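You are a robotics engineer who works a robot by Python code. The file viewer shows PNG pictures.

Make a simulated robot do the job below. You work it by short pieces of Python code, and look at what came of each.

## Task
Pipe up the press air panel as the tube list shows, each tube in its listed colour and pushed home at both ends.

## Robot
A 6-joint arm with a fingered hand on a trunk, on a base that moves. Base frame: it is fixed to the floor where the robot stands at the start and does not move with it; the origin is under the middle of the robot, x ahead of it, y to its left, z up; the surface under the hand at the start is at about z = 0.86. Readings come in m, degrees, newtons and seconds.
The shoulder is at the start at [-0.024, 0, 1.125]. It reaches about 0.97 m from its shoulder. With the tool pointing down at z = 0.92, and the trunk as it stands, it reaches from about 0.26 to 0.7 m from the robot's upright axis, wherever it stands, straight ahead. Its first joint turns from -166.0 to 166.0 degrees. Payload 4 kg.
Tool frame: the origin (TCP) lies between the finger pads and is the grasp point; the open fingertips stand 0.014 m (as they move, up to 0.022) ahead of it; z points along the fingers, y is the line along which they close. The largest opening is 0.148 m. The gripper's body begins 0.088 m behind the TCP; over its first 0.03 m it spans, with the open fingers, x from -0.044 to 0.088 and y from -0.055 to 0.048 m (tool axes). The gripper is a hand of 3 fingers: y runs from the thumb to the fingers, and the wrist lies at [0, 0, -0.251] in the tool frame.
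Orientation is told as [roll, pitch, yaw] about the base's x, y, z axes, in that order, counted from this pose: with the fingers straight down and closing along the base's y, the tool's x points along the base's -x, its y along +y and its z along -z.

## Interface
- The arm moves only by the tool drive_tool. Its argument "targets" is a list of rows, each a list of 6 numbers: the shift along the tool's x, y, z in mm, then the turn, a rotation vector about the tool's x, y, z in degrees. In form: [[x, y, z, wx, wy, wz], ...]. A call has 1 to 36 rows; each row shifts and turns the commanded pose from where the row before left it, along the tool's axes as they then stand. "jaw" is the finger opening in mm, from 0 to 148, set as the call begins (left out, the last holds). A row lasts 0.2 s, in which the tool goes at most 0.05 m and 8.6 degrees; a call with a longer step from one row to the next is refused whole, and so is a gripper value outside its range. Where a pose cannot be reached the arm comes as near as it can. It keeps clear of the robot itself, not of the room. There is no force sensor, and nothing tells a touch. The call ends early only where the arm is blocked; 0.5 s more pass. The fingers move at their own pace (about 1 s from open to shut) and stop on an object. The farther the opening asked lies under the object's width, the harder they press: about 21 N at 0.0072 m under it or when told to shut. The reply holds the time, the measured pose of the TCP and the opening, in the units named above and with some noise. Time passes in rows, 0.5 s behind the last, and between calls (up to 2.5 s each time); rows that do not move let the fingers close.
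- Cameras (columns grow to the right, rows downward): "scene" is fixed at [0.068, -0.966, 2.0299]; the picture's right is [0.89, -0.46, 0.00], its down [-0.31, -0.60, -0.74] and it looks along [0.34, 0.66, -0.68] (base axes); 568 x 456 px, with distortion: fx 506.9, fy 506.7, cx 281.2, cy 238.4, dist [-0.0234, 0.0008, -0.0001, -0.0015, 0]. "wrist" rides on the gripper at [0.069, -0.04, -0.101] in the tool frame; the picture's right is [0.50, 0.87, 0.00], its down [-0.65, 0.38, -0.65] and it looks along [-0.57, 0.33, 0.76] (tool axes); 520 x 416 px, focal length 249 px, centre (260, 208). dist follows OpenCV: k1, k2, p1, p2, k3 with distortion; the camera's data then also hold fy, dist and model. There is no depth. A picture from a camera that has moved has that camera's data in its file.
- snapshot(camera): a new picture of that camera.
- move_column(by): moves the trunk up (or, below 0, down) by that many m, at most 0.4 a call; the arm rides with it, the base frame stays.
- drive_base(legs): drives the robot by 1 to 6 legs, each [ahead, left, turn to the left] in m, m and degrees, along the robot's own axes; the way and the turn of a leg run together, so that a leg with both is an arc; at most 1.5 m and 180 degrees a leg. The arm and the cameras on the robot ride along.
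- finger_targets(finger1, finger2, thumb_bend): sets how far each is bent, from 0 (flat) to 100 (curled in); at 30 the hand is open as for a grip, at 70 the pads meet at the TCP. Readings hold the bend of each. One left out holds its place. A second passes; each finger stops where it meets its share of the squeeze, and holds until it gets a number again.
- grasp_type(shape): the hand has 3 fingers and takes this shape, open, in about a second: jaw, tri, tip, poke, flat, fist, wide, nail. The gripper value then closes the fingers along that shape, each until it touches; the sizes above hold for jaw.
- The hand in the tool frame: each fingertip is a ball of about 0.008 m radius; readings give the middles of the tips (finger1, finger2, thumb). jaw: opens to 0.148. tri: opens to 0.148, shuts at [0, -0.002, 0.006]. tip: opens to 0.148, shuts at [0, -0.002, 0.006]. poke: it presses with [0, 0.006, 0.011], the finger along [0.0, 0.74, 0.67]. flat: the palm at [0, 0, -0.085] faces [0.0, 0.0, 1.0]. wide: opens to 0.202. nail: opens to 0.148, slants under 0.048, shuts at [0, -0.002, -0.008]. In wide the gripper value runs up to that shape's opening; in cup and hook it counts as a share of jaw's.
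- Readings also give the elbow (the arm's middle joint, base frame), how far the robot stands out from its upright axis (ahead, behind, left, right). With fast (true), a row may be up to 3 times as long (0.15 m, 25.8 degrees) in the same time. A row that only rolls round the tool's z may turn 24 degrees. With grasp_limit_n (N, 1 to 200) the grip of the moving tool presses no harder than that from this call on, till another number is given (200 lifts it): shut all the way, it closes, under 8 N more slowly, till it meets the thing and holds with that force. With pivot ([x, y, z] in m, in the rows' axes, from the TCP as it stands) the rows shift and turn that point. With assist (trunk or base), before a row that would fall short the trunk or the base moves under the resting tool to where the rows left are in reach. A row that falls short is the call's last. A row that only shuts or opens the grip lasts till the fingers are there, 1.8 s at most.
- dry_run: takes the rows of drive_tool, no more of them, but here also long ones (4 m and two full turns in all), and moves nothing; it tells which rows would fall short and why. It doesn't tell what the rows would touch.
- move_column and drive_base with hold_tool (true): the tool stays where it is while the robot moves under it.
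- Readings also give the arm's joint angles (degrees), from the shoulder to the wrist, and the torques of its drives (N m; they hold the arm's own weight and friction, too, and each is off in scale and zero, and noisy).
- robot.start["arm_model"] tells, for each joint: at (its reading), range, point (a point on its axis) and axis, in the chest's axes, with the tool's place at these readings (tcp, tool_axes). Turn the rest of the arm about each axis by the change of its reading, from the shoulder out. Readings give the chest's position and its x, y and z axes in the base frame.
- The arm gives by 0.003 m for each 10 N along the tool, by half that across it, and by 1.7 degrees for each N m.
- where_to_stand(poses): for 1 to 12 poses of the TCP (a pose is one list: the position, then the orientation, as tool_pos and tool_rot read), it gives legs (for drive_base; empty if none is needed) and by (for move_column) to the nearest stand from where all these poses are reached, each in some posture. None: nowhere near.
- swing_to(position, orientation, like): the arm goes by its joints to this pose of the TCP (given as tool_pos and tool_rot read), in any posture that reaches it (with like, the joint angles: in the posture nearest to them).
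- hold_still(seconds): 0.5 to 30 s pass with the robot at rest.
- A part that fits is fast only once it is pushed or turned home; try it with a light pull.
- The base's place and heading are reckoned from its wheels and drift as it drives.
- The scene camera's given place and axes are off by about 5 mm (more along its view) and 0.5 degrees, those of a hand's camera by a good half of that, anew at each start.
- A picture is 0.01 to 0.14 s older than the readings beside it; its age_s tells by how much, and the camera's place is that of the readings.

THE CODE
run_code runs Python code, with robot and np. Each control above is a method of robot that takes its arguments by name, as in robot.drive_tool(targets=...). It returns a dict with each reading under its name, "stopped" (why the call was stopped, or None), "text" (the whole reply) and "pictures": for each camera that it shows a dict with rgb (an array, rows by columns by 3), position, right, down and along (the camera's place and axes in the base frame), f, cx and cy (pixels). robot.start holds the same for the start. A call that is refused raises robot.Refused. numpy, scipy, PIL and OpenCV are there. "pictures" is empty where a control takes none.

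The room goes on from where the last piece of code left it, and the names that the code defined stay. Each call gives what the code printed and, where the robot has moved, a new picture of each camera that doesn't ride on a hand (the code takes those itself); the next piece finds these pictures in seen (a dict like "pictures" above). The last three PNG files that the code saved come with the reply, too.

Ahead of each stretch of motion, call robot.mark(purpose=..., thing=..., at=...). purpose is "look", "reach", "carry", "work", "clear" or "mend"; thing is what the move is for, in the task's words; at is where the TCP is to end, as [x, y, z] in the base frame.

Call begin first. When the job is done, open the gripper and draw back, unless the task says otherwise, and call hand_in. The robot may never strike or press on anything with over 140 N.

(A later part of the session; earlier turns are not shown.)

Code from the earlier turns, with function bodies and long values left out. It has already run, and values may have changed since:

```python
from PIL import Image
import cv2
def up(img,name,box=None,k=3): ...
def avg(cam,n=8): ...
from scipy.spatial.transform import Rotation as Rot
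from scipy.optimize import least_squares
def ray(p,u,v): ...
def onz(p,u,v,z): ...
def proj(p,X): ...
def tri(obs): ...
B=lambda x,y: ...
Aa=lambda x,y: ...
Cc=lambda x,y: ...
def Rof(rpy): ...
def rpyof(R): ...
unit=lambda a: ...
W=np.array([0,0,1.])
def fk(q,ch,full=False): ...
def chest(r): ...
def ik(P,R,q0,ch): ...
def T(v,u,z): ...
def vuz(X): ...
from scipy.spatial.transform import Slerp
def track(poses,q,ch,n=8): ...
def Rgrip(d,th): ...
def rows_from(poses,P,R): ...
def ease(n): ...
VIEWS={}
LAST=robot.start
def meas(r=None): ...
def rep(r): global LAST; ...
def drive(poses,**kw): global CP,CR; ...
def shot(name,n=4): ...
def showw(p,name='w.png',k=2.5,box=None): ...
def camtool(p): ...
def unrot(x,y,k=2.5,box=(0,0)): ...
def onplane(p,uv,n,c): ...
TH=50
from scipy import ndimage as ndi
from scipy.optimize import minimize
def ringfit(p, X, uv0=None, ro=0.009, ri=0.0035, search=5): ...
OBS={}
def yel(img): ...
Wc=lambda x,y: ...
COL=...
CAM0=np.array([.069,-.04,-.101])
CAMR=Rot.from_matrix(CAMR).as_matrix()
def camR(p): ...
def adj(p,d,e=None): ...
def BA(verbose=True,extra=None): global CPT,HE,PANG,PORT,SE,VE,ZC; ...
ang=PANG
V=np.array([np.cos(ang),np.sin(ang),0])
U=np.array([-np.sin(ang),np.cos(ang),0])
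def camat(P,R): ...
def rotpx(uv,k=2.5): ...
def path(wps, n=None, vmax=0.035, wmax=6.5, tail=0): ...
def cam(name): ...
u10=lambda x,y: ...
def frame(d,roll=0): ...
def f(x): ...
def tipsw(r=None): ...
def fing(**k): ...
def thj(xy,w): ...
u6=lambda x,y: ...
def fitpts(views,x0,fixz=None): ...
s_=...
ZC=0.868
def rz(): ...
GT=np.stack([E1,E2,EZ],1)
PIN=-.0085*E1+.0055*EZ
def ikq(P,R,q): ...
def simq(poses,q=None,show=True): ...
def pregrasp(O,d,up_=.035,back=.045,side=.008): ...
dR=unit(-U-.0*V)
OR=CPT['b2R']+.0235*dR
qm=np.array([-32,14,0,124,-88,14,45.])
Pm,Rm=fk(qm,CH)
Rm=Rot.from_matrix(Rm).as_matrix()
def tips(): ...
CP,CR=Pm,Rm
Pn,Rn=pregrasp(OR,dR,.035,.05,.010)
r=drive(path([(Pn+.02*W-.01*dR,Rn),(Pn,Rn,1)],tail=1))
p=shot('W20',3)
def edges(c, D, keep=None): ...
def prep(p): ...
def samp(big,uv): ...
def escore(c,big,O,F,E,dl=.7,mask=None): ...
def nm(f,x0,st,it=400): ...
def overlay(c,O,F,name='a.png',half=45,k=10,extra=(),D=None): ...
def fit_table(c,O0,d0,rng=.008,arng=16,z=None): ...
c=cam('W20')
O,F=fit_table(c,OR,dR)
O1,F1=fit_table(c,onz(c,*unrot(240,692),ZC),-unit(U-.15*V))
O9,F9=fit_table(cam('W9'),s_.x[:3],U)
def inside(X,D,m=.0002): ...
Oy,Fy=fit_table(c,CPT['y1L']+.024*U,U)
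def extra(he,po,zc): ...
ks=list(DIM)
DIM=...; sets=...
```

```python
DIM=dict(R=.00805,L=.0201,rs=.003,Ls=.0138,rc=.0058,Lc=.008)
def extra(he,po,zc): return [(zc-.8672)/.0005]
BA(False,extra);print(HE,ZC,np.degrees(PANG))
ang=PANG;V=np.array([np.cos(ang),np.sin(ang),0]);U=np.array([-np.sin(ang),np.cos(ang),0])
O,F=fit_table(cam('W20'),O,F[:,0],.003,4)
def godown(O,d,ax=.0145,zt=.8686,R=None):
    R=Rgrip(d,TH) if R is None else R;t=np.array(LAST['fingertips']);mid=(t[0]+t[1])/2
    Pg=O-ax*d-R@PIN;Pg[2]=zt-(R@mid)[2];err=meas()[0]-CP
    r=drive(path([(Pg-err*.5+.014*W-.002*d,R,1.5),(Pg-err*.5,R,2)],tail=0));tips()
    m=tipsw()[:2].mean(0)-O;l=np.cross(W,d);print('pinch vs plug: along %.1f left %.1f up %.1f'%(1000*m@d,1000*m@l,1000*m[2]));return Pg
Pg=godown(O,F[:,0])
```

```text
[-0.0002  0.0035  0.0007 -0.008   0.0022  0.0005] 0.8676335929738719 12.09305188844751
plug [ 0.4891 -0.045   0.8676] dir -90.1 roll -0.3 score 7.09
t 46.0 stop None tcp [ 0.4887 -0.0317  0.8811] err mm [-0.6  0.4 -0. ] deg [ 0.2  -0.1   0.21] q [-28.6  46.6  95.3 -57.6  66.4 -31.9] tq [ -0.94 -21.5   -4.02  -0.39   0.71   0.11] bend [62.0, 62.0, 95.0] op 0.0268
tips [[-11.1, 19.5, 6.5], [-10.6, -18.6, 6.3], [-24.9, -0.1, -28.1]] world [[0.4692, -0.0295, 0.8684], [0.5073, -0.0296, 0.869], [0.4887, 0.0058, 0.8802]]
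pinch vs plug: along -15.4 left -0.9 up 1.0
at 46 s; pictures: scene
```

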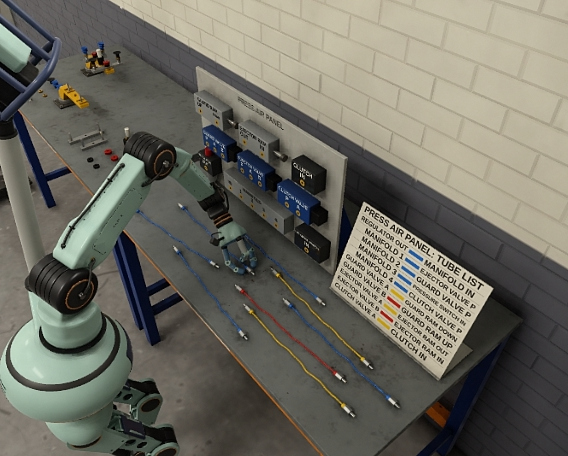

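```python
p=shot('W21',2);showw(p,'b.png',6,(150,140,380,300))
r=fing(finger1=72,finger2=72);rz()
p=shot('W22',2);showw(p,'a.png',6,(150,140,380,300))
```

```text
t 47.0 stop None tcp [ 0.4887 -0.0318  0.8809] err mm [-0.6  0.3 -0.2] deg [ 0.2  -0.1   0.21] q [-28.6  46.7  95.3 -57.6  66.4 -31.8] tq [ -1.1  -21.87  -4.16  -0.32   0.84   0.05] bend [66.0, 66.0, 96.0] op 0.0273
tips [[-5.0, 12.5, 8.2], [-5.5, -13.5, 7.3], [-24.9, -0.1, -28.1]] world [[0.4762, -0.0348, 0.8718], [0.5022, -0.0338, 0.872], [0.4887, 0.0057, 0.88]]
r,t,z [((13.3), (-1.9), (8.2)), ((14.4), (2.0), (7.3)), ((-24.9), (-0.1), (-28.1))]
at 47 s; pictures: scene, b.png, a.png
```

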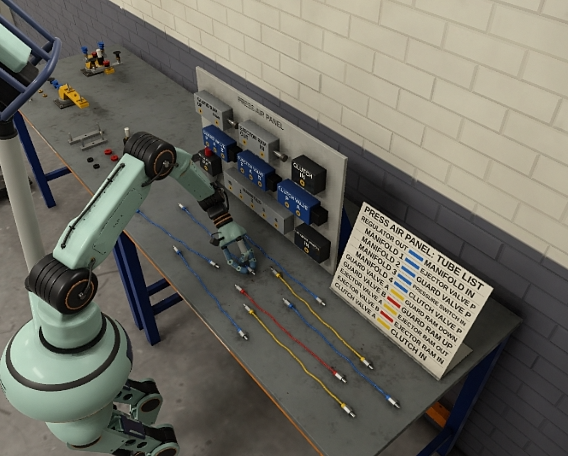

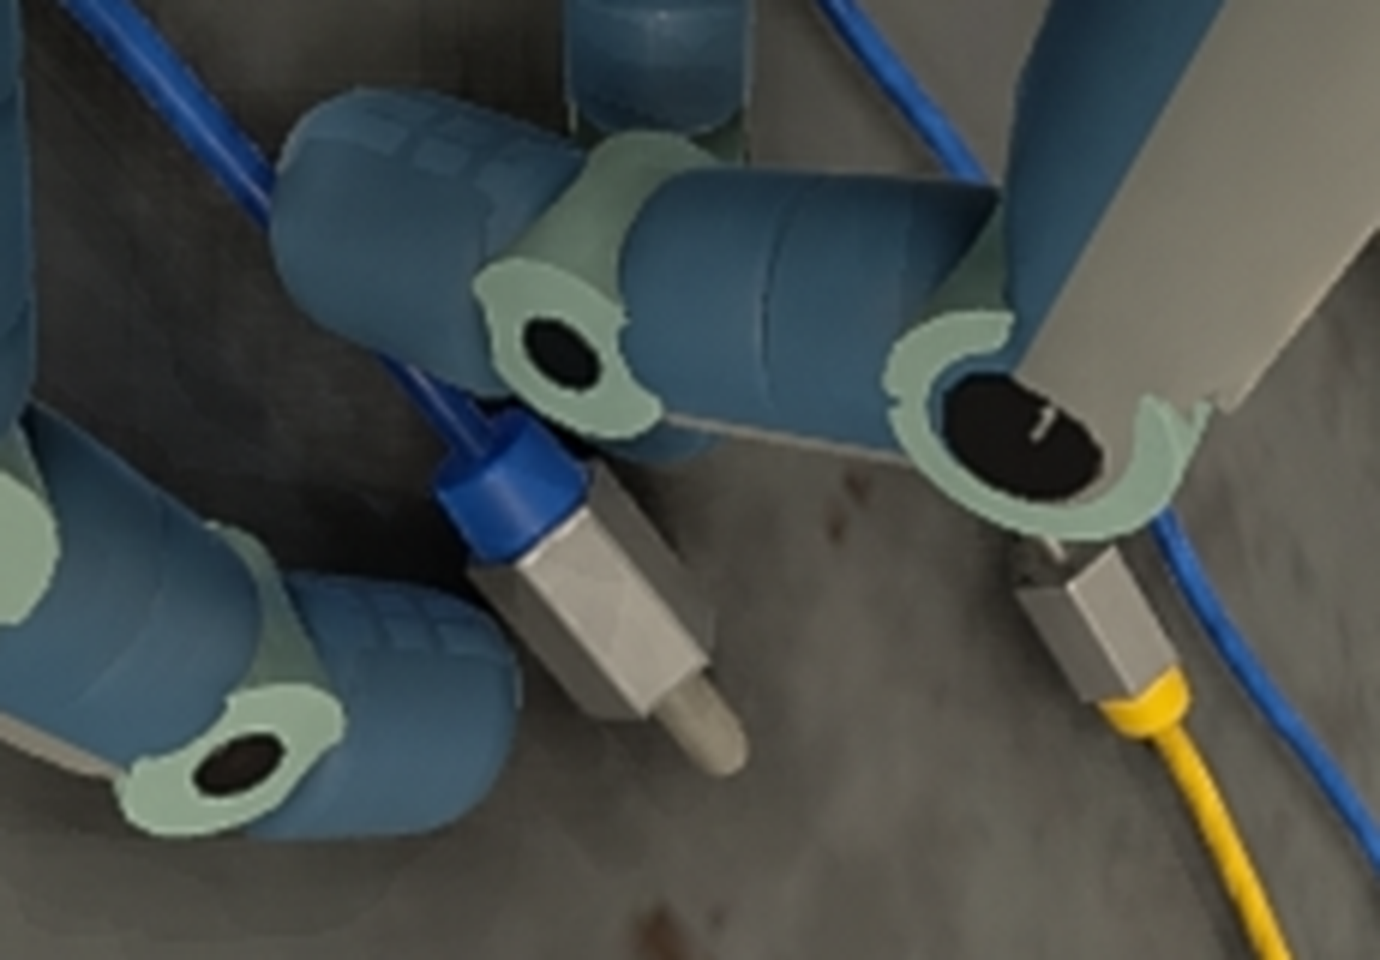

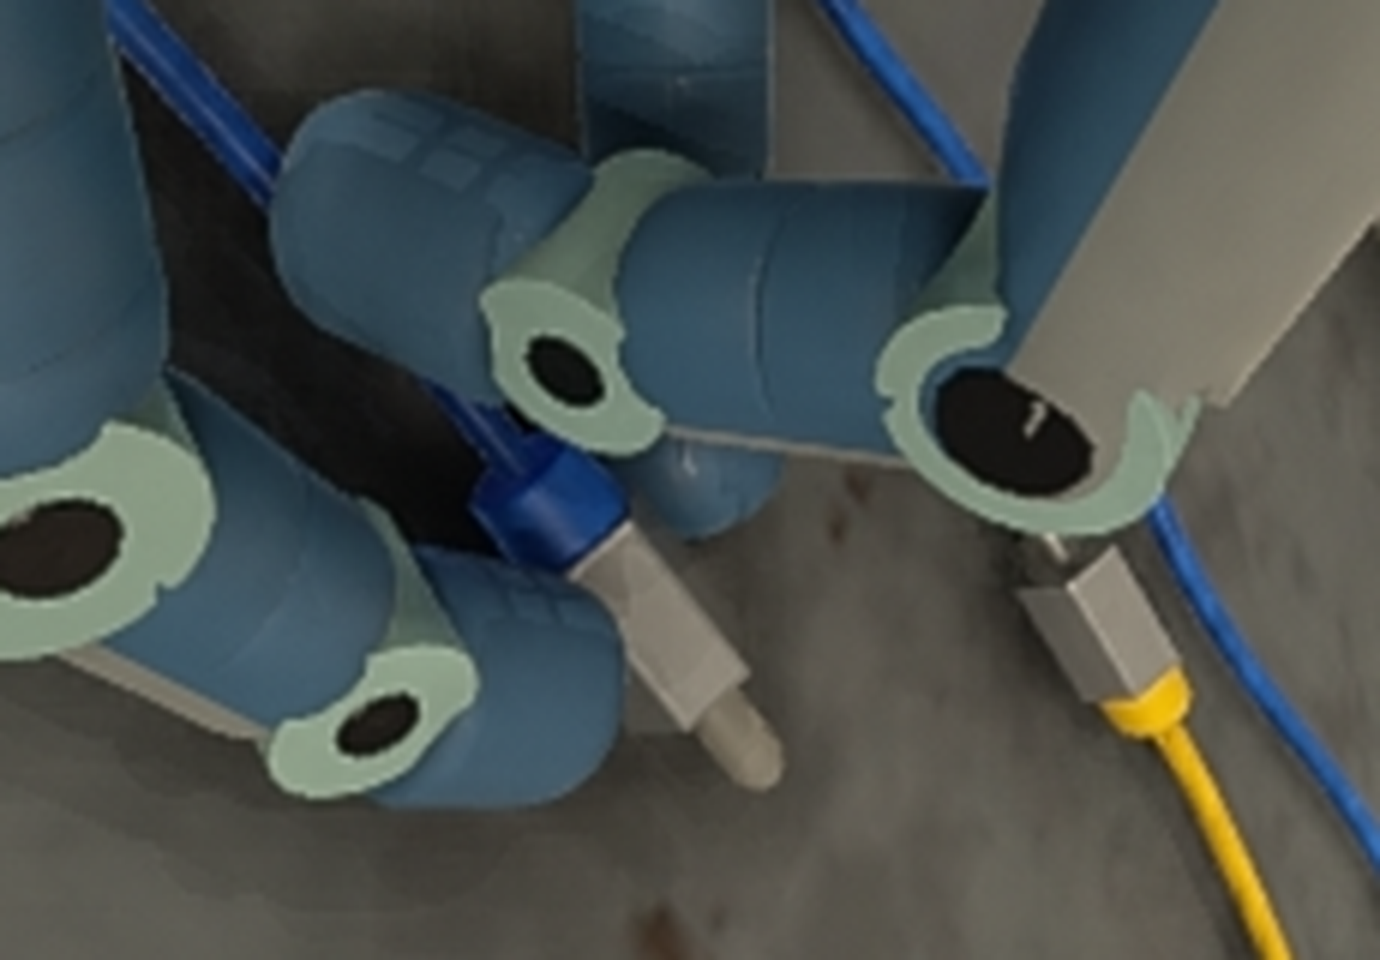

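```python
def fmask():
    m=np.zeros((416,520),np.uint8)
    for poly in([(380,530),(570,560),(635,610),(642,730),(590,815),(200,815),(200,400)],[(260,100),(1200,100),(1200,530),(900,470),(670,440),(640,468),(580,465),(480,410),(270,300)]):
        cv2.fillPoly(m,[np.round([unrot(x,y,6,(150,140)) for x,y in poly]).astype(np.int32)],1)
    return m
FM=fmask()
def fit_hand(c,O0,F0,search=True,name='a.png',extra=()):
    # free 6-DOF fit of the held plug, with a weak pull of its axis toward the middle of the pinch
    big=prep(c);P,R=meas(c['r']);t=np.array(c['r']['fingertips']);mid=P+R@(t[0]+t[1])/2
    def pose(x):
        F=F0@Rot.from_rotvec(x[3:]).as_matrix();return O0-.012*F0[:,0]+F0@x[:3]+.012*F[:,0],F
    def mk(x):
        O,F=pose(x);E=edges((c['position']-O)@F,DIM);uv=np.round(proj(c,O+E[0]@F.T)).astype(int);return E,1.-FM[uv[:,1],uv[:,0]]
    def sc(x,E,m,dl=.7):
        O,F=pose(x);return escore(c,big,O,F,E,dl,m)-.05*(((mid-O)@F[:,1]-LAT0)/.001)**2
    st=[.0005]*3+[.04,.025,.025];x=np.zeros(6);E,m=mk(x);starts=[x]
    if search:
        g=sorted(((sc(np.array([a,0,b,0,t1,t2]),E,m,1.4),a,b,t1,t2) for a in np.arange(-4,4.1,1)*1e-3 for b in np.arange(-5,5.1,1.25)*1e-3 for t1 in np.radians(np.arange(-16,17,4)) for t2 in np.radians([-4,0,4])),reverse=True)[:5]
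        starts=[np.array([a,0,b,0,t1,t2]) for _,a,b,t1,t2 in g]
    out=[]
    for x in starts:
        for it in range(2): E,m=mk(x);x,s=nm(lambda y:sc(y,E,m),x,st,500)
        out.append((s,x))
    out.sort(key=lambda t:-t[0]);s,x=out[0];O,F=pose(x)
    Fn=R@Rgrip([1,0,0],TH).T;a=Fn.T@F[:,0]
    print('held: score %.2f pitch up %.1f yaw left %.1f roll %.1f; pinch in plug frame'%(s,np.degrees(np.arcsin(a[2])),np.degrees(np.arctan2(a[1],a[0])),np.degrees(np.arcsin(Fn[:,2]@F[:,1]))),np.round((mid-O)@F*1000,1),'tip(tool)',np.round(R.T@(O+.0138*F[:,0]-P)@GT*1000,1),'others',[(round(s_,2),round(1000*np.linalg.norm(pose(x_)[0]+.0138*pose(x_)[1][:,0]-O-.0138*F[:,0]),1)) for s_,x_ in out[1:]])
    if name: overlay(c,O,F,name,extra=extra)
    return R.T@(O-P),R.T@F
LAT0=0.
O21,F21=fit_table(cam('W21'),O,F[:,0],.003,4)
HO,HF=fit_hand(cam('W22'),O21+.002*W+.002*F21[:,0],F21,name='b.png')
def insert_pose(port,gap,roll=0,R=None):
    # tool pose that puts the held plug on the port's axis, its tip 'gap' before the face
    if R is None:
        R=Rot.from_rotvec(V*np.radians(roll)).as_matrix()@Rgrip(V,TH);a=R@HF[:,0];k=np.cross(a,V);R=Rot.from_rotvec(k/max(1e-9,np.linalg.norm(k))*np.arcsin(np.linalg.norm(k))).as_matrix()@R
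    return PORT[port]-gap*V-R@(HO+.0138*HF[:,0]),R
Pi,Ri=insert_pose('MI',.016)
Rh=Slerp([0,1],Rot.from_matrix([CR,Ri]))
pl=path([(CP+.035*W,CR,2),(T(.50,.14,.965),Rh(.6).as_matrix()),(Pi-.035*V,Ri),(Pi,Ri,2)],tail=1);simq(pl[::3]);print(len(pl))
robot.mark(purpose='carry',thing='blue tube, first end to MANIFOLD IN',at=[float(x) for x in Pi])
r=drive(pl);tips()
p=shot('W23',3);showw(p)
P,R=meas();HO,HF=fit_hand(cam('W23'),P+R@HO,R@HF,extra=[PORT['MI']])
```

```text
plug [ 0.4895 -0.047   0.8676] dir -90.3 roll 0.2 score 7.61
held: score 6.55 pitch up -0.6 yaw left 0.8 roll -4.4; pinch in plug frame [-15.7  -0.9   1.9] tip(tool) [12.  -1.7 31.8] others [(np.float64(6.55), np.float64(0.0)), (np.float64(6.55), np.float64(0.1)), (np.float64(6.54), np.float64(0.7)), (np.float64(6.54), np.float64(0.4))]
[-29.  46.  95. -57.  67. -32.] [ 0.4893 -0.0321  0.8891] wrist [0.4896 0.1602 1.0505] 
[-30.  42.  98. -58.  67. -35.] [ 0.4899 -0.0223  0.9174] wrist [0.4799 0.1698 1.0787] 
[-36.  38. 105. -66.  63. -35.] [0.4931 0.0294 0.9336] wrist [0.4301 0.2114 1.0946] 
[-43.  33. 112. -77.  57. -36.] [0.4969 0.0903 0.9509] wrist [0.3778 0.2421 1.1114] 
[-47.  30. 116. -90.  50. -38.] [0.5067 0.1552 0.9632] wrist [0.3433 0.2585 1.1232] 
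[ -48.   32.  114. -104.   42.  -39.] [0.5351 0.2228 0.9565] wrist [0.3471 0.2696 1.1161] 
[ -47.   34.  110. -116.   34.  -40.] [0.5625 0.2692 0.9517] wrist [0.3687 0.274  1.1111] 
[ -45.   37.  105. -114.   32.  -44.] [0.5908 0.2717 0.9515] wrist [0.3969 0.2743 1.1108] 
23
t 51.9 stop None tcp [0.5914 0.2718 0.9531] err mm [0.6 0.1 1.6] deg [ 0.2   0.28 -0.23] q [ -44.7   36.3  104.7 -113.3   31.4  -44.6] tq [ -1.9  -21.12  -5.46  -0.32   0.79   0.09] bend [66.0, 66.0, 96.0] op 0.0274
tips [[-5.0, 12.5, 8.2], [-5.5, -13.5, 7.3], [-24.9, -0.1, -28.1]] world [[0.5943, 0.2593, 0.944], [0.5937, 0.2853, 0.9443], [0.5539, 0.2726, 0.9519]]
held: score 6.09 pitch up -0.5 yaw left 0.2 roll -2.1; pinch in plug frame [-17.7  -1.3   2.7] tip(tool) [12.7 -1.8 33.8] others [(np.float64(6.07), np.float64(0.8)), (np.float64(6.07), np.float64(0.1)), (np.float64(6.07), np.float64(0.2)), (np.float64(6.07), np.float64(0.2))]
at 52 s; pictures: scene, b.png, w.png, a.png
```

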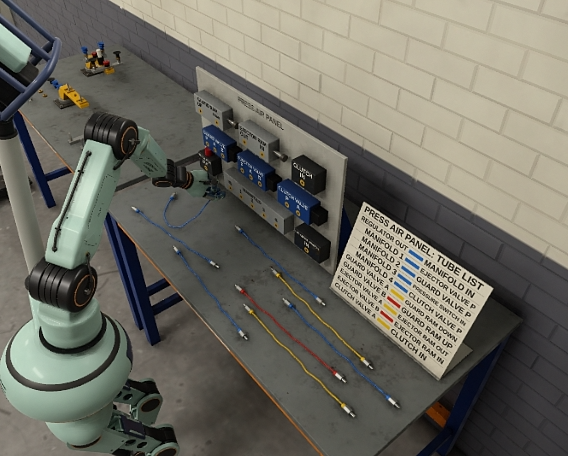

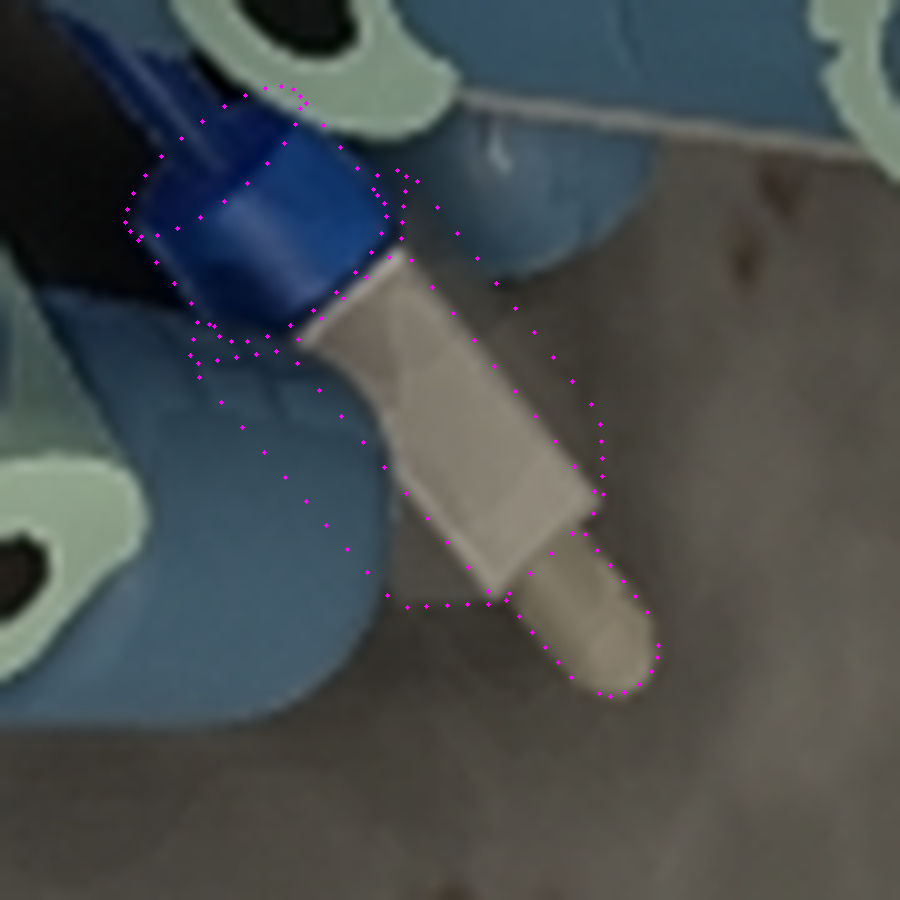

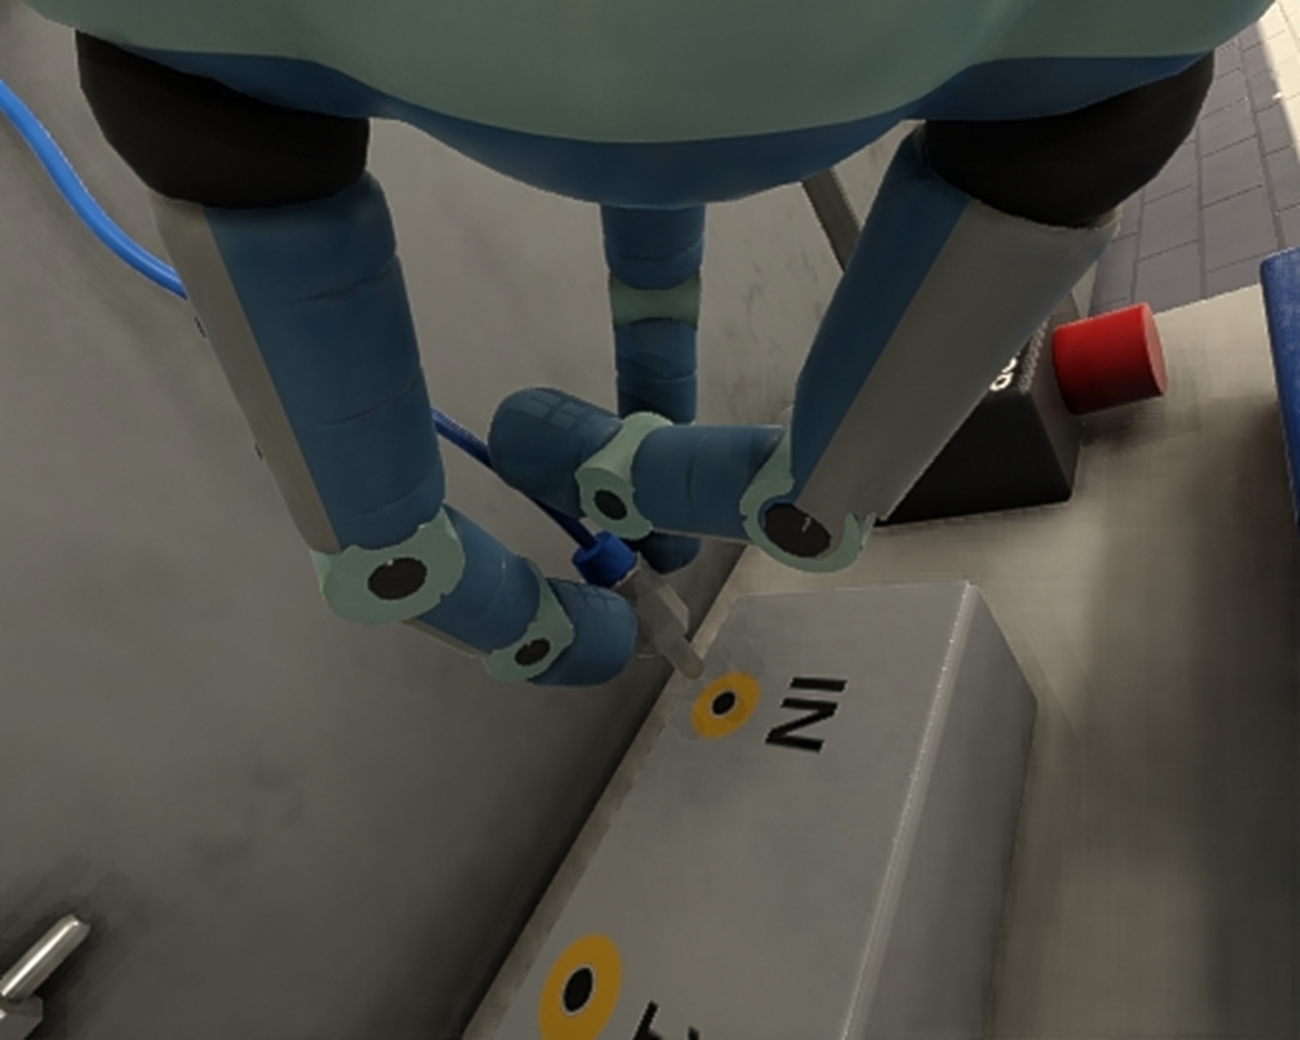

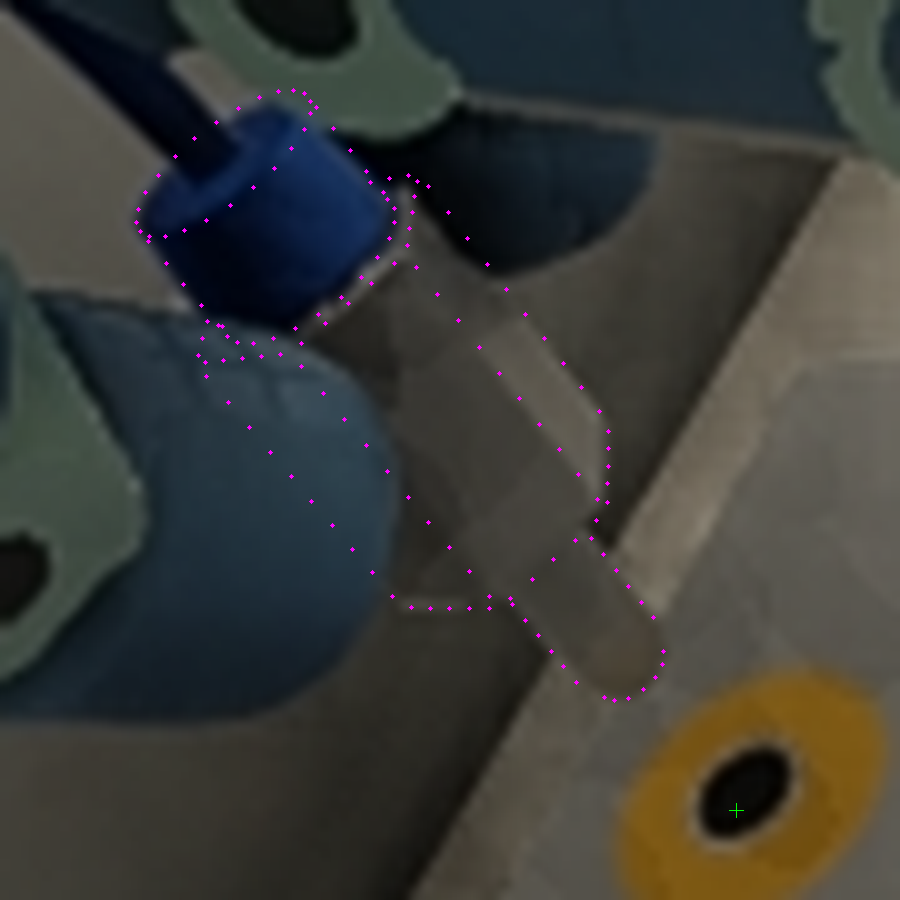

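```python
def holefit(c,X,search=5):
    uv,s=ringfit(c,X,None,search=search);Y=np.asarray(c['rgb'],float);L=Y[...,0]+Y[...,1]*.5
    for it in range(3):
        Xc=onplane(c,uv,V,X@V);x0,y0=int(uv[0]),int(uv[1]);yy,xx=np.mgrid[max(0,y0-25):min(416,y0+26),max(0,x0-25):min(520,x0+26)]
        dd=((xx-c['cx'])/c['f'])[...,None]*c['right']+((yy-c['cy'])/c['f'])[...,None]*c['down']+c['along'];Q=c['position']+dd*((X@V-c['position']@V)/(dd@V))[...,None];r=np.linalg.norm(Q-Xc,axis=-1)
        l=L[yy,xx];hi=np.median(l[(r>.005)&(r<.0075)]);lo=l[r<.003].min();w=np.clip((hi*.85-l)/(hi*.85-lo-.15*hi),0,1)*(r<.0055)
        Xn=(Q*w[...,None]).sum((0,1))/w.sum();uv=proj(c,Xn)[0]
    return uv,s
def addports(name,ports=None,verbose=True):
    c=cam(name)
    for n in ports:
        uv,s=holefit(c,PORT[n]);e=uv-proj(c,PORT[n])[0]
        if verbose:print(n,'score %.2f'%s,'px off',np.round(e,2))
        if s>.6:OBS[name,n]=uv
addports('W23',['MI','M1']);addports('W20',['PS']);addports('W5',['RO']);addports('W1',['EB','M2','M3'])
def extra(he,po,zc):
    m=[po[n] for n in('MI','M1','M2','M3','M4')];dd=np.array([np.linalg.norm(m[i+1]-m[i]) for i in range(4)])
    return [(zc-.8672)/.0005]+list((dd-dd.mean())/.0001)
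BA(True,extra)
for n in('MI','M1','M2','M3','M4','GP','GA','GB','RO'):print(n,vuz(PORT[n]))
for vn in('W22','W23'):
    c=cam(vn);P,R=meas(c['r']);HO,HF=fit_hand(c,P+R@HO,R@HF,extra=[PORT['MI']],name=None)
c=cam('W23');Xp=onplane(c,OBS['W23','MI'],V,PORT['MI']@V);P,R=meas();print('port - tip',vuz(Xp-(P+R@(HO+.0138*HF[:,0])))*1000)
c=cam('W21');P,R=meas(c['r']);O21,F21=fit_table(c,O21,F21[:,0],.002,4);print(R.T@(O21+.0138*F21[:,0]-P)@GT*1000)
```

```text
MI score 0.88 px off [-0.87  1.83]
M1 score -0.00 px off [-0.92  2.05]
PS score 0.94 px off [ 0.15 -0.27]
RO score 0.90 px off [-0.19 -0.45]
EB score 0.99 px off [-0.08  0.03]
M2 score 0.97 px off [-0.06 -0.08]
M3 score 0.98 px off [-0.19 -0.16]
S GP [0.4174 0.9956]
S GA [-0.0901 -0.6993]
S GB [-0.2348 -0.6243]
W1 y1L [ 1.4502 -0.4136]
W0 b4L [-1.1571  0.5241]
cost 28.31083980898929 HE [ 0.0002  0.0032 -0.     -0.0084  0.0018  0.001 ] [0.0008 0.0009 0.0012 0.0027 0.0024 0.0027] 
SE [ 0.0015  0.0046 -0.0097 -0.0029  0.0019  0.0002] zc 0.8676936263055477 0.0007058540714294025 ang 12.058911261301526 0.19250165743451647 c 0.6385704164613011 0.0011668096131738144 [0.9406 1.0609 1.1816] [0.0009 0.0008 0.001 ]
W0 [-0.0002 -0.0001  0.0003 -0.0001 -0.0002 -0.0005]
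W1 [ 0.0001  0.0005 -0.0004  0.0015 -0.0002  0.0007]
W2 [ 0.0002 -0.0005 -0.0003 -0.0005  0.0002 -0.0007]
W3 [-0.0004 -0.0001 -0.0002 -0.0002  0.0003  0.0001]
W4 [ 0.     -0.0001 -0.0001 -0.0002  0.0002 -0.0001]
W5 [ 0.     -0.     -0.0002 -0.0002  0.0002 -0.0001]
W9 [ 0.0002  0.      0.0001  0.0001 -0.0002 -0.    ]
W20 [ 0.      0.0006 -0.0002  0.0002  0.0006  0.0023]
W23 [ 0.0001 -0.0002 -0.0001 -0.0002  0.     -0.0001]
MI [0.6387 0.2732 0.9407]
M1 [0.6387 0.208  0.9406]
M2 [0.6387 0.1428 0.9406]
M3 [0.6387 0.0776 0.9406]
M4 [0.6385 0.0124 0.9406]
GP [0.6389 0.4021 1.061 ]
GA [0.6388 0.3528 1.0609]
GB [0.6388 0.3046 1.0609]
RO [0.6388 0.4334 0.9416]
held: score 6.63 pitch up 0.0 yaw left 0.5 roll -4.8; pinch in plug frame [-16.   -0.7   2.6] tip(tool) [11.9 -1.2 32.3] others [(np.float64(6.62), np.float64(0.0)), (np.float64(6.62), np.float64(0.1)), (np.float64(6.62), np.float64(0.1)), (np.float64(6.59), np.float64(0.1))]
held: score 6.17 pitch up -0.5 yaw left 0.2 roll -2.3; pinch in plug frame [-17.6  -0.4   2.7] tip(tool) [12.6 -0.9 33.8] others [(np.float64(6.15), np.float64(0.7)), (np.float64(6.11), np.float64(0.7)), (np.float64(6.02), np.float64(1.2)), (np.float64(6.0), np.float64(0.9))]
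port - tip [13.2983  1.0625 -0.5847]
plug [ 0.4888 -0.0468  0.8677] dir -90.3 roll 0.4 score 7.61
[ 8.445   0.087  30.7635]
at 52 s; pictures: none, as the robot has not moved
```

```python
def check(port,name,search=False,hole=True,n=3,img='a.png'):
    global HO,HF
    shot(name,n);c=cam(name);P,R=meas();Xp=PORT[port]
    if hole:
        uv,s=holefit(c,Xp);Xh=onplane(c,uv,V,Xp@V);print('hole score %.2f off mm'%s,np.round(vuz(Xh-Xp)*1000,1))
        if s>.6 and np.linalg.norm(Xh-Xp)<.004: Xp=Xh
    HO,HF=fit_hand(c,P+R@HO,R@HF,search=search,extra=[Xp],name=img)
    e=Xp-(P+R@(HO+.0138*HF[:,0]));a=vuz(R@HF[:,0]);print('port - tip mm',np.round(vuz(e)*1000,2),'axis left %.1f up %.1f deg'%(np.degrees(a[1]),np.degrees(a[2])));return e
robot.mark(purpose='work',thing='blue tube, push into MANIFOLD IN',at=[float(x) for x in CP+.027*V])
e=Xp-(meas()[0]+meas()[1]@(HO+.0138*HF[:,0]));lat=e-(e@V)*V
r=drive([(CP+lat+.005*V,CR),(CP+lat+.009*V,CR),(CP+lat+.012*V,CR)]);tips()
e=check('MI','W24',hole=False)
```

```text
t 53.0 stop None tcp [0.6022 0.2722 0.9501] err mm [-0.6 -0.6 -0.8] deg [ 0.2   0.28 -0.23] q [ -44.1   37.5  102.3 -112.2   30.6  -46.4] tq [ -1.41 -20.98  -5.62  -0.29   0.65   0.12] bend [66.0, 66.0, 95.0] op 0.0276
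tips [[-5.0, 12.5, 8.2], [-5.5, -13.5, 7.3], [-24.9, -0.1, -28.1]] world [[0.6051, 0.2597, 0.941], [0.6045, 0.2857, 0.9413], [0.5647, 0.2729, 0.9489]]
held: score 6.04 pitch up 2.2 yaw left -0.9 roll -1.6; pinch in plug frame [-18.8  -0.6   3.4] tip(tool) [14.1 -0.5 34.1] others []
port - tip mm [1.22 1.08 1.5 ] axis left -1.9 up 2.5 deg
at 54 s; pictures: scene, a.png
```

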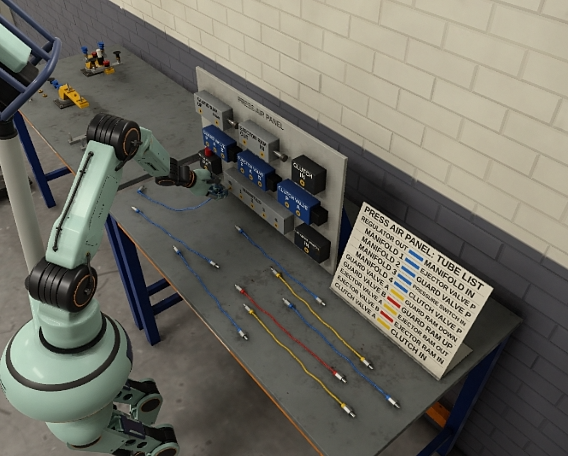

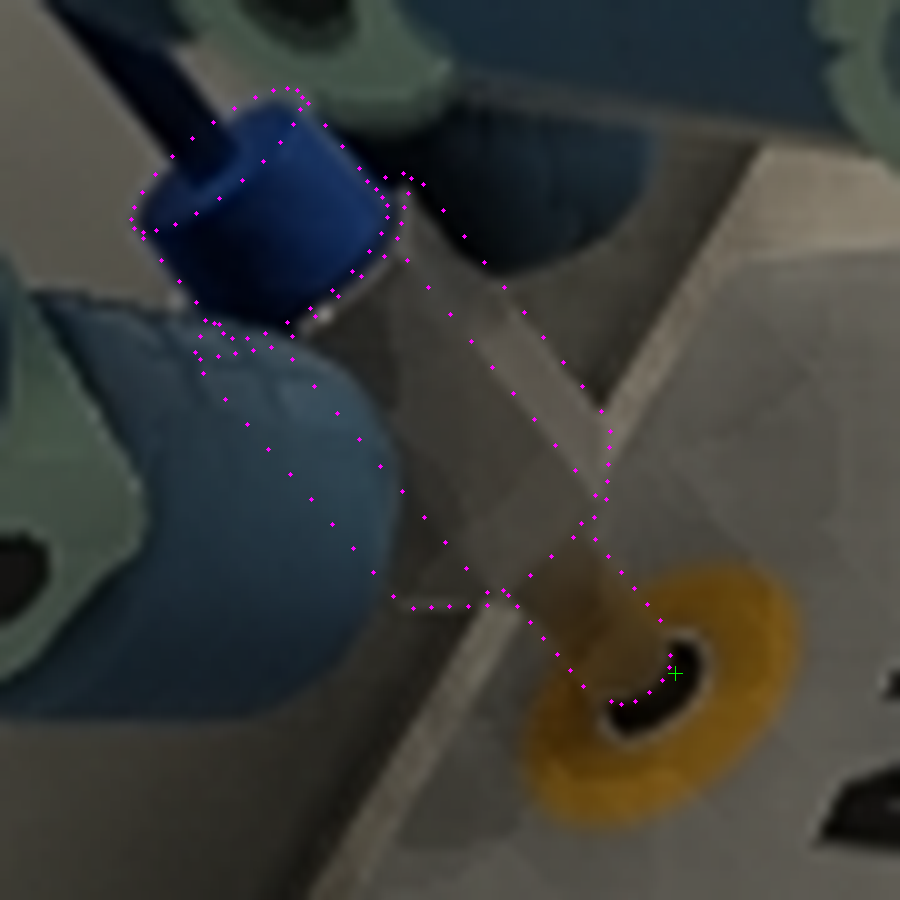

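```python
def toolof(p):
    R=camR(p)@CAMR.T;return p['position']-R@CAM0,R
def cam(name,ve=False):
    c=adj(VIEWS[name],HE,VE.get(name) if ve else None);c['T']=toolof(VIEWS[name]);return c
def ringedge(c,X,Ro=None,fixv=False,uv0=None):
    img=np.asarray(c['rgb'],np.float32);Y=(img[...,0]*.6+img[...,1]*.4-img[...,2])/(img.sum(2)/3+25)*0+np.clip(img[...,0]*.6+img[...,1]*.4-img[...,2],0,None)
    uv=ringfit(c,X,uv0,search=5)[0];C=onplane(c,uv,V,X@V);R_=Ro or .009;th=np.arange(72)*np.pi/36;dirs=np.cos(th)[:,None]*U+np.sin(th)[:,None]*W
    for it in range(2):
        rr=np.linspace(R_-.0022,R_+.0022,45);pts=[];ok=[]
        for dd in dirs:
            q=proj(c,C+rr[:,None]*dd);y=ndi.map_coordinates(Y,[q[:,1],q[:,0]],order=1,mode='nearest');hi,lo=y[3:12].mean(),y[-10:].mean()
            if hi<35 or hi-lo<.5*hi or q.min()<1 or q[:,0].max()>518 or q[:,1].max()>414: continue
            m=(hi+lo)/2;k=np.where((y[:-1]>=m)&(y[1:]<m))[0]
            if len(k)!=1: continue
            k=k[0];pts.append(q[k]+(q[k+1]-q[k])*(y[k]-m)/(y[k]-y[k+1]))
        pts=np.array(pts);rays=np.array([ray(c,*q) for q in pts])
        def res(x):
            Q=c['position']+rays*((x[0]-c['position']@V)/(rays@V))[:,None];r=np.hypot(Q@U-x[1],Q[:,2]-x[2])
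            return np.r_[(r-x[3])/.0001,(x[3]-Ro)/1e-6 if Ro and not fixv else (x[0]-X@V)/1e-6]
        s=least_squares(res,[*vuz(C),R_],loss='cauchy',x_scale=.001);C=T(*s.x[:3]);R_=s.x[3]
    return C,R_,len(pts),np.median(np.abs(s.fun))*.1
for vn,n in(('W23','MI'),('W23','M1'),('W24','MI'),('W20','PS'),('W5','RO'),('W1','EB'),('W1','M2'),('W1','M3')):
    C,R_,k,e=ringedge(cam(vn,True),PORT[n]);print(vn,n,np.round(vuz(C-PORT[n])*1000,2),round(R_*1000,3),k,round(e,3))
for vn in('W22','W23','W24'):print(vn,vuz(toolof(VIEWS[vn])[0]),vuz(meas(VIEWS[vn]['r'])[0]))
a=np.concatenate([VIEWS[v]['rgb'][::-1,::-1][205:285,220:300] for v in('W22','W23','W24')],1);up((a/255)**.6*255,'a.png',k=6)
up(seen['scene']['rgb'],'s.png',(100,150,260,270),8)
```

```text
W23 MI [-0.   -0.22  0.41] 9.601 72 0.012
W23 M1 [-0.  -2.1  0.2] 10.958 20 0.054
W24 MI [-0.   -1.3  -0.66] 9.647 65 0.038
W20 PS [-0.    0.15  0.07] 9.62 72 0.034
W5 RO [-0.   -0.27 -0.04] 9.682 72 0.023
W1 EB [-0.    0.06  0.03] 9.159 72 0.03
W1 M2 [-0.    0.11  0.21] 9.417 72 0.01
W1 M3 [-0.    0.08  0.03] 9.406 72 0.022
W22 [ 0.4896 -0.0301  0.8818] [ 0.4887 -0.0318  0.8809]
W23 [0.591  0.2726 0.9535] [0.5914 0.2718 0.9531]
W24 [0.6032 0.2727 0.9504] [0.6022 0.2722 0.9501]
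at 54 s; pictures: a.png, s.png
```

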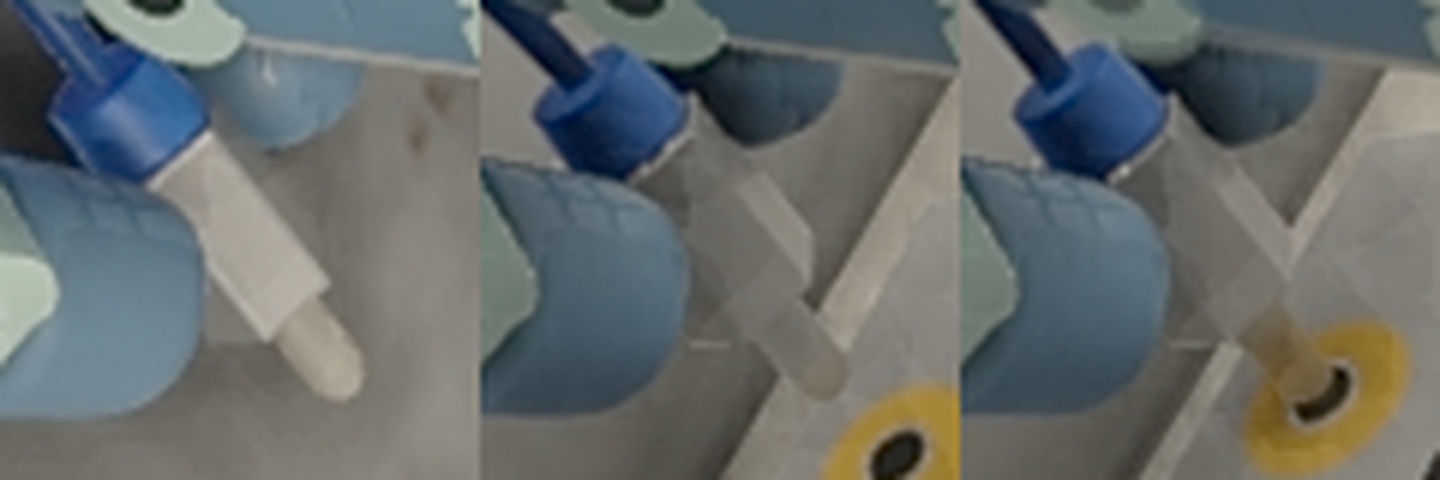

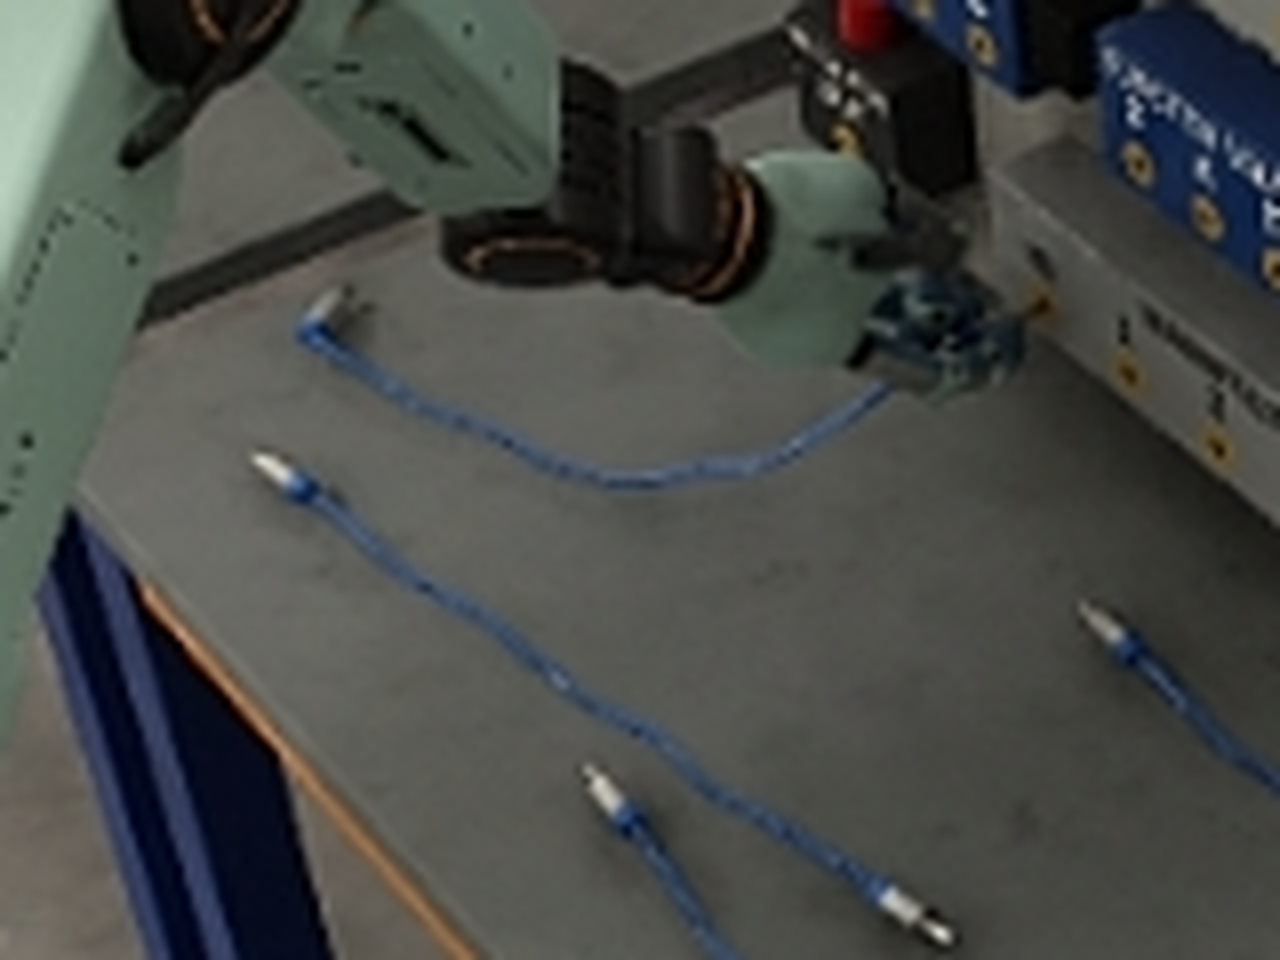

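```python
import inspect
def fit_hand(c,HO0,HF0,search=True,name='a.png',extra=(),lat=.05):
    big=prep(c);P,R=c['T'];O0,F0=P+R@HO0,R@HF0;t=np.array(c['r']['fingertips']);mid=P+R@(t[0]+t[1])/2
    def pose(x):
        F=F0@Rot.from_rotvec(x[3:]).as_matrix();return O0-.012*F0[:,0]+F0@x[:3]+.012*F[:,0],F
    def mk(x):
        O,F=pose(x);E=edges((c['position']-O)@F,DIM);uv=np.round(proj(c,O+E[0]@F.T)).astype(int);return E,1.-FM[uv[:,1],uv[:,0]]
    def sc(x,E,m,dl=.7):
        O,F=pose(x);return escore(c,big,O,F,E,dl,m)-lat*(((mid-O)@F[:,1]-LAT0)/.001)**2
    st=[.0005]*3+[.04,.025,.025];x=np.zeros(6);E,m=mk(x);starts=[x]
    if search:
        g=sorted(((sc(np.array([a,0,b,0,t1,t2]),E,m,1.4),a,b,t1,t2) for a in np.arange(-4,4.1,1)*1e-3 for b in np.arange(-5,5.1,1.25)*1e-3 for t1 in np.radians(np.arange(-16,17,4)) for t2 in np.radians([-4,0,4])),reverse=True)[:5]
        starts=[np.array([a,0,b,0,t1,t2]) for _,a,b,t1,t2 in g]
    out=[]
    for x in starts:
        for it in range(2): E,m=mk(x);x,s=nm(lambda y:sc(y,E,m),x,st,500)
        out.append((s,x))
    out.sort(key=lambda t:-t[0]);s,x=out[0];O,F=pose(x)
    Fn=R@Rgrip([1,0,0],TH).T;a=Fn.T@F[:,0]
    print('held: score %.2f pitch up %.1f yaw left %.1f roll %.1f; pinch in plug frame'%(s,np.degrees(np.arcsin(a[2])),np.degrees(np.arctan2(a[1],a[0])),np.degrees(np.arcsin(Fn[:,2]@F[:,1]))),np.round((mid-O)@F*1000,1),'tip(tool)',np.round(R.T@(O+.0138*F[:,0]-P)@GT*1000,1),'spread',[float(round(1000*np.linalg.norm(pose(x_)[0]+.0138*pose(x_)[1][:,0]-O-.0138*F[:,0]),1)) for s_,x_ in out[1:]])
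    if name: overlay(c,O,F,name,extra=extra)
    return R.T@(O-P),R.T@F
fits={vn:fit_hand(cam(vn),HO,HF,name=None) for vn in('W22','W23','W24')}
c=cam('W21');P,R=c['T'];O21,F21=fit_table(c,O21,F21[:,0],.002,4);print('on table',R.T@(O21+.0138*F21[:,0]-P)@GT*1000, 'lat',(P+R@np.mean(c['r']['fingertips'][:2],0)-O21)@F21)
for vn in('W23','W24'):
    c=cam(vn);P,R=c['T']
    for Ro in(None,.0096):
        C=ringedge(c,PORT['MI'],Ro)[0]
        print(vn,Ro,[np.round(vuz(C-(P+R@(o+.0138*f_[:,0])))*1000,2) for o,f_ in fits.values()])
```

```text
held: score 6.66 pitch up 0.2 yaw left 0.2 roll -3.9; pinch in plug frame [-18.   -0.3   4.2] tip(tool) [12.1 -0.6 34.8] spread [0.1, 0.2, 0.2, 0.5]
held: score 6.16 pitch up -0.1 yaw left -0.2 roll -1.8; pinch in plug frame [-18.4  -0.3   3.9] tip(tool) [12.5 -0.6 34.9] spread [0.3, 0.6, 0.4, 0.3]
held: score 6.15 pitch up 7.9 yaw left -3.7 roll -0.8; pinch in plug frame [-18.5  -0.6   4.9] tip(tool) [15.4  1.1 33. ] spread [3.7, 0.5, 3.4, 0.1]
plug [ 0.4888 -0.0468  0.8677] dir -90.3 roll 0.3 score 7.61
on table [ 8.7962  0.9482 32.5694] lat [-0.0189  0.0003  0.0019]
W23 None [array([13.19,  0.45,  0.58]), array([12.83,  0.51,  0.37]), array([12.48,  2.19, -3.06])]
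W23 0.0096 [array([12.6 ,  0.09,  1.17]), array([12.24,  0.15,  0.96]), array([11.89,  1.83, -2.48])]
W24 None [array([ 1.04, -0.93,  2.5 ]), array([ 0.68, -0.88,  2.29]), array([ 0.34,  0.81, -1.15])]
W24 0.0096 [array([ 0.28, -1.48,  3.38]), array([-0.08, -1.42,  3.17]), array([-0.42,  0.26, -0.27])]
at 54 s; pictures: none, as the robot has not moved
```

```python
for vn,p in VIEWS.items():
    if vn=='S':continue
    P,R=meas(p['r']);print(vn,np.round((R.T@(p['position']-P)-CAM0)*1000,1),np.round(np.degrees(Rot.from_matrix((R@CAMR).T@camR(p)).as_rotvec()),2),'world',np.round(vuz(toolof(p)[0]-P)*1000,1))
for i in range(4):
    s=robot.snapshot(camera='wrist');p=s['pictures']['wrist'];print([k for k in s],p['position'],p['along'],p['age_s'])
print(LAST['pictures'].keys())
```

```text
W0 [-2.1  0.2 -1.3] [ 0.01  0.09 -0.12] world [ 2.  -0.1  1.3]
W1 [-0.  0.  0.] [-0. -0. -0.] world [ 0. -0.  0.]
W2 [1.3 0.4 0.6] [-0.15  0.32 -0.01] world [0.2 1.5 1.1]
W3 [-1.1  2.1  0.5] [ 0.12  0.06 -0.14] world [ 2.2  0.7 -0.2]
W4 [-1.   2.1  0.5] [ 0.07  0.02 -0.16] world [ 2.2  0.7 -0.2]
W5 [-1.8  1.2  1.2] [ 0.15  0.05 -0.02] world [ 1.8  0.6 -1.4]
W6 [-1.9  1.2  1.2] [0.14 0.03 0.02] world [ 1.8  0.5 -1.6]
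W7 [-0.1  0.   0.9] [-0.01  0.07 -0.13] world [ 0.2  0.7 -0.5]
W8 [-0.1  0.1  0.9] [0.02 0.03 0.14] world [ 0.1  0.7 -0.5]
W9 [-0.3  0.4  0.7] [ 0.19  0.   -0.2 ] world [ 0.1  0.8 -0.5]
W10 [-0.7  2.4 -0.1] [-0.05 -0.04 -0.01] world [2.5 0.1 0.4]
W11 [ 0.8  2.1 -0.5] [ 0.09  0.09 -0.07] world [1.4 1.  1.8]
W12 [ 0.2  0.9 -0.4] [ 0.01  0.03 -0.14] world [0.7 0.2 0.8]
W13 [ 0.7  1.3 -1.1] [-0.05  0.09 -0.16] world [1.  0.  1.8]
W14 [-0.7  0.2  0.4] [ 0.05  0.11 -0.02] world [ 0.6  0.3 -0.5]
W15 [ 0.1  0.5 -0.5] [-0.07  0.14  0.01] world [ 0.7 -0.1  0.8]
W16 [ 0.6  0.4 -2.1] [-0.04  0.05 -0.08] world [ 0.1 -1.1  1.9]
W17 [-0.2  1.7 -2. ] [-0.01  0.16  0.03] world [ 1.7 -1.   2. ]
W18 [-0.3  1.7 -2. ] [ 0.    0.15 -0.  ] world [ 1.8 -1.   2. ]
W19 [-0.2  1.8 -2.1] [ 0.    0.15 -0.  ] world [ 1.8 -1.   2.1]
W20 [-1.2  1.  -1. ] [ 0.1   0.17 -0.06] world [ 0.8  1.5 -0.4]
W21 [-0.9  0.4 -1.9] [ 0.04  0.   -0.07] world [0.9 1.6 0.9]
W22 [-0.9  0.4 -1.9] [ 0.02  0.   -0.07] world [0.9 1.7 0.9]
W23 [-0.8 -0.4 -0.4] [-0.06  0.11 -0.1 ] world [-0.3  0.8  0.4]
W24 [-0.7 -1.   0.5] [ 0.02  0.07 -0.08] world [1.  0.6 0.3]
['stopped', 'text', 'taken', 'pictures'] [0.4948 0.3151 1.0457] [ 0.2574  0.6301 -0.7327] 0.022
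['stopped', 'text', 'taken', 'pictures'] [0.4948 0.3151 1.0457] [ 0.2574  0.6301 -0.7327] 0.022
['stopped', 'text', 'taken', 'pictures'] [0.4948 0.3151 1.0457] [ 0.2574  0.6301 -0.7327] 0.022
['stopped', 'text', 'taken', 'pictures'] [0.4948 0.3151 1.0457] [ 0.2574  0.6301 -0.7327] 0.022
dict_keys([])
at 54 s; pictures: none, as the robot has not moved
```

```python
HO,HF=fits['W23']
def shot(name,n=3,free=True):
    Ps=[robot.snapshot(camera='wrist')['pictures']['wrist'] for _ in range(n)];p=dict(Ps[-1])
    good=[q for q in Ps if np.abs(ndi.uniform_filter(np.asarray(q['rgb'],float)-p['rgb'],(3,3,1))).max()<40]
    p['rgb']=np.mean([np.asarray(q['rgb'],float) for q in good],0);p['r']={k:v for k,v in LAST.items() if k!='pictures'};p['cmd']=(CP.copy(),CR.copy());p['raw']=toolof(p)
    L=[p['raw'],meas()]+([p['cmd']] if free else []);P=np.mean([x[0] for x in L],0);R=Rot.from_matrix([x[1] for x in L]).mean().as_matrix();Rc=R@CAMR
    p.update(position=P+R@CAM0,right=Rc[:,0],down=Rc[:,1],along=Rc[:,2]);VIEWS[name]=p;return p
def crop(name,out='a.png',box=(215,200,310,300),k=10):
    up((VIEWS[name]['rgb'][::-1,::-1]/255)**.7*255,out,box,k)
def gap(port,name,Ro=.0096):
    c=cam(name);P,R=c['T'];tip=P+R@(HO+.0138*HF[:,0]);o=[]
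    for ro in(None,Ro):
        C,R_,k,e=ringedge(c,PORT[port],ro);o.append(C-tip);print('ring-tip',np.round(vuz(C-tip)*1000,2),'ring-map',np.round(vuz(C-PORT[port])*1000,2),'R %.2f n %d'%(R_*1000,k))
    return o
l=-.001*U+.0023*W
r=drive([(CP+l-.001*V,CR),(CP+l+.001*V,CR),(CP+l+.004*V,CR)]);tips()
shot('W25');crop('W25');gap('MI','W25')
```

```text
t 54.7 stop None tcp [0.6068 0.2721 0.9541] err mm [-0.   0.4  0.9] deg [ 0.1   0.38 -0.13] q [ -43.8   37.5  101.7 -111.6   30.2  -47.4] tq [ -1.41 -21.75  -6.08  -0.36   0.87   0.13] bend [66.0, 66.0, 96.0] op 0.0274
tips [[-5.0, 12.5, 8.2], [-5.5, -13.5, 7.3], [-24.9, -0.1, -28.1]] world [[0.6097, 0.2596, 0.945], [0.6091, 0.2856, 0.9452], [0.5693, 0.2728, 0.953]]
ring-tip [-2.6   0.09  0.13] ring-map [-0.   -0.77  0.3 ] R 9.64 n 63
ring-tip [-3.42 -0.53  1.12] ring-map [-0.81 -1.39  1.3 ] R 9.60 n 64
at 55 s; pictures: scene, a.png
```

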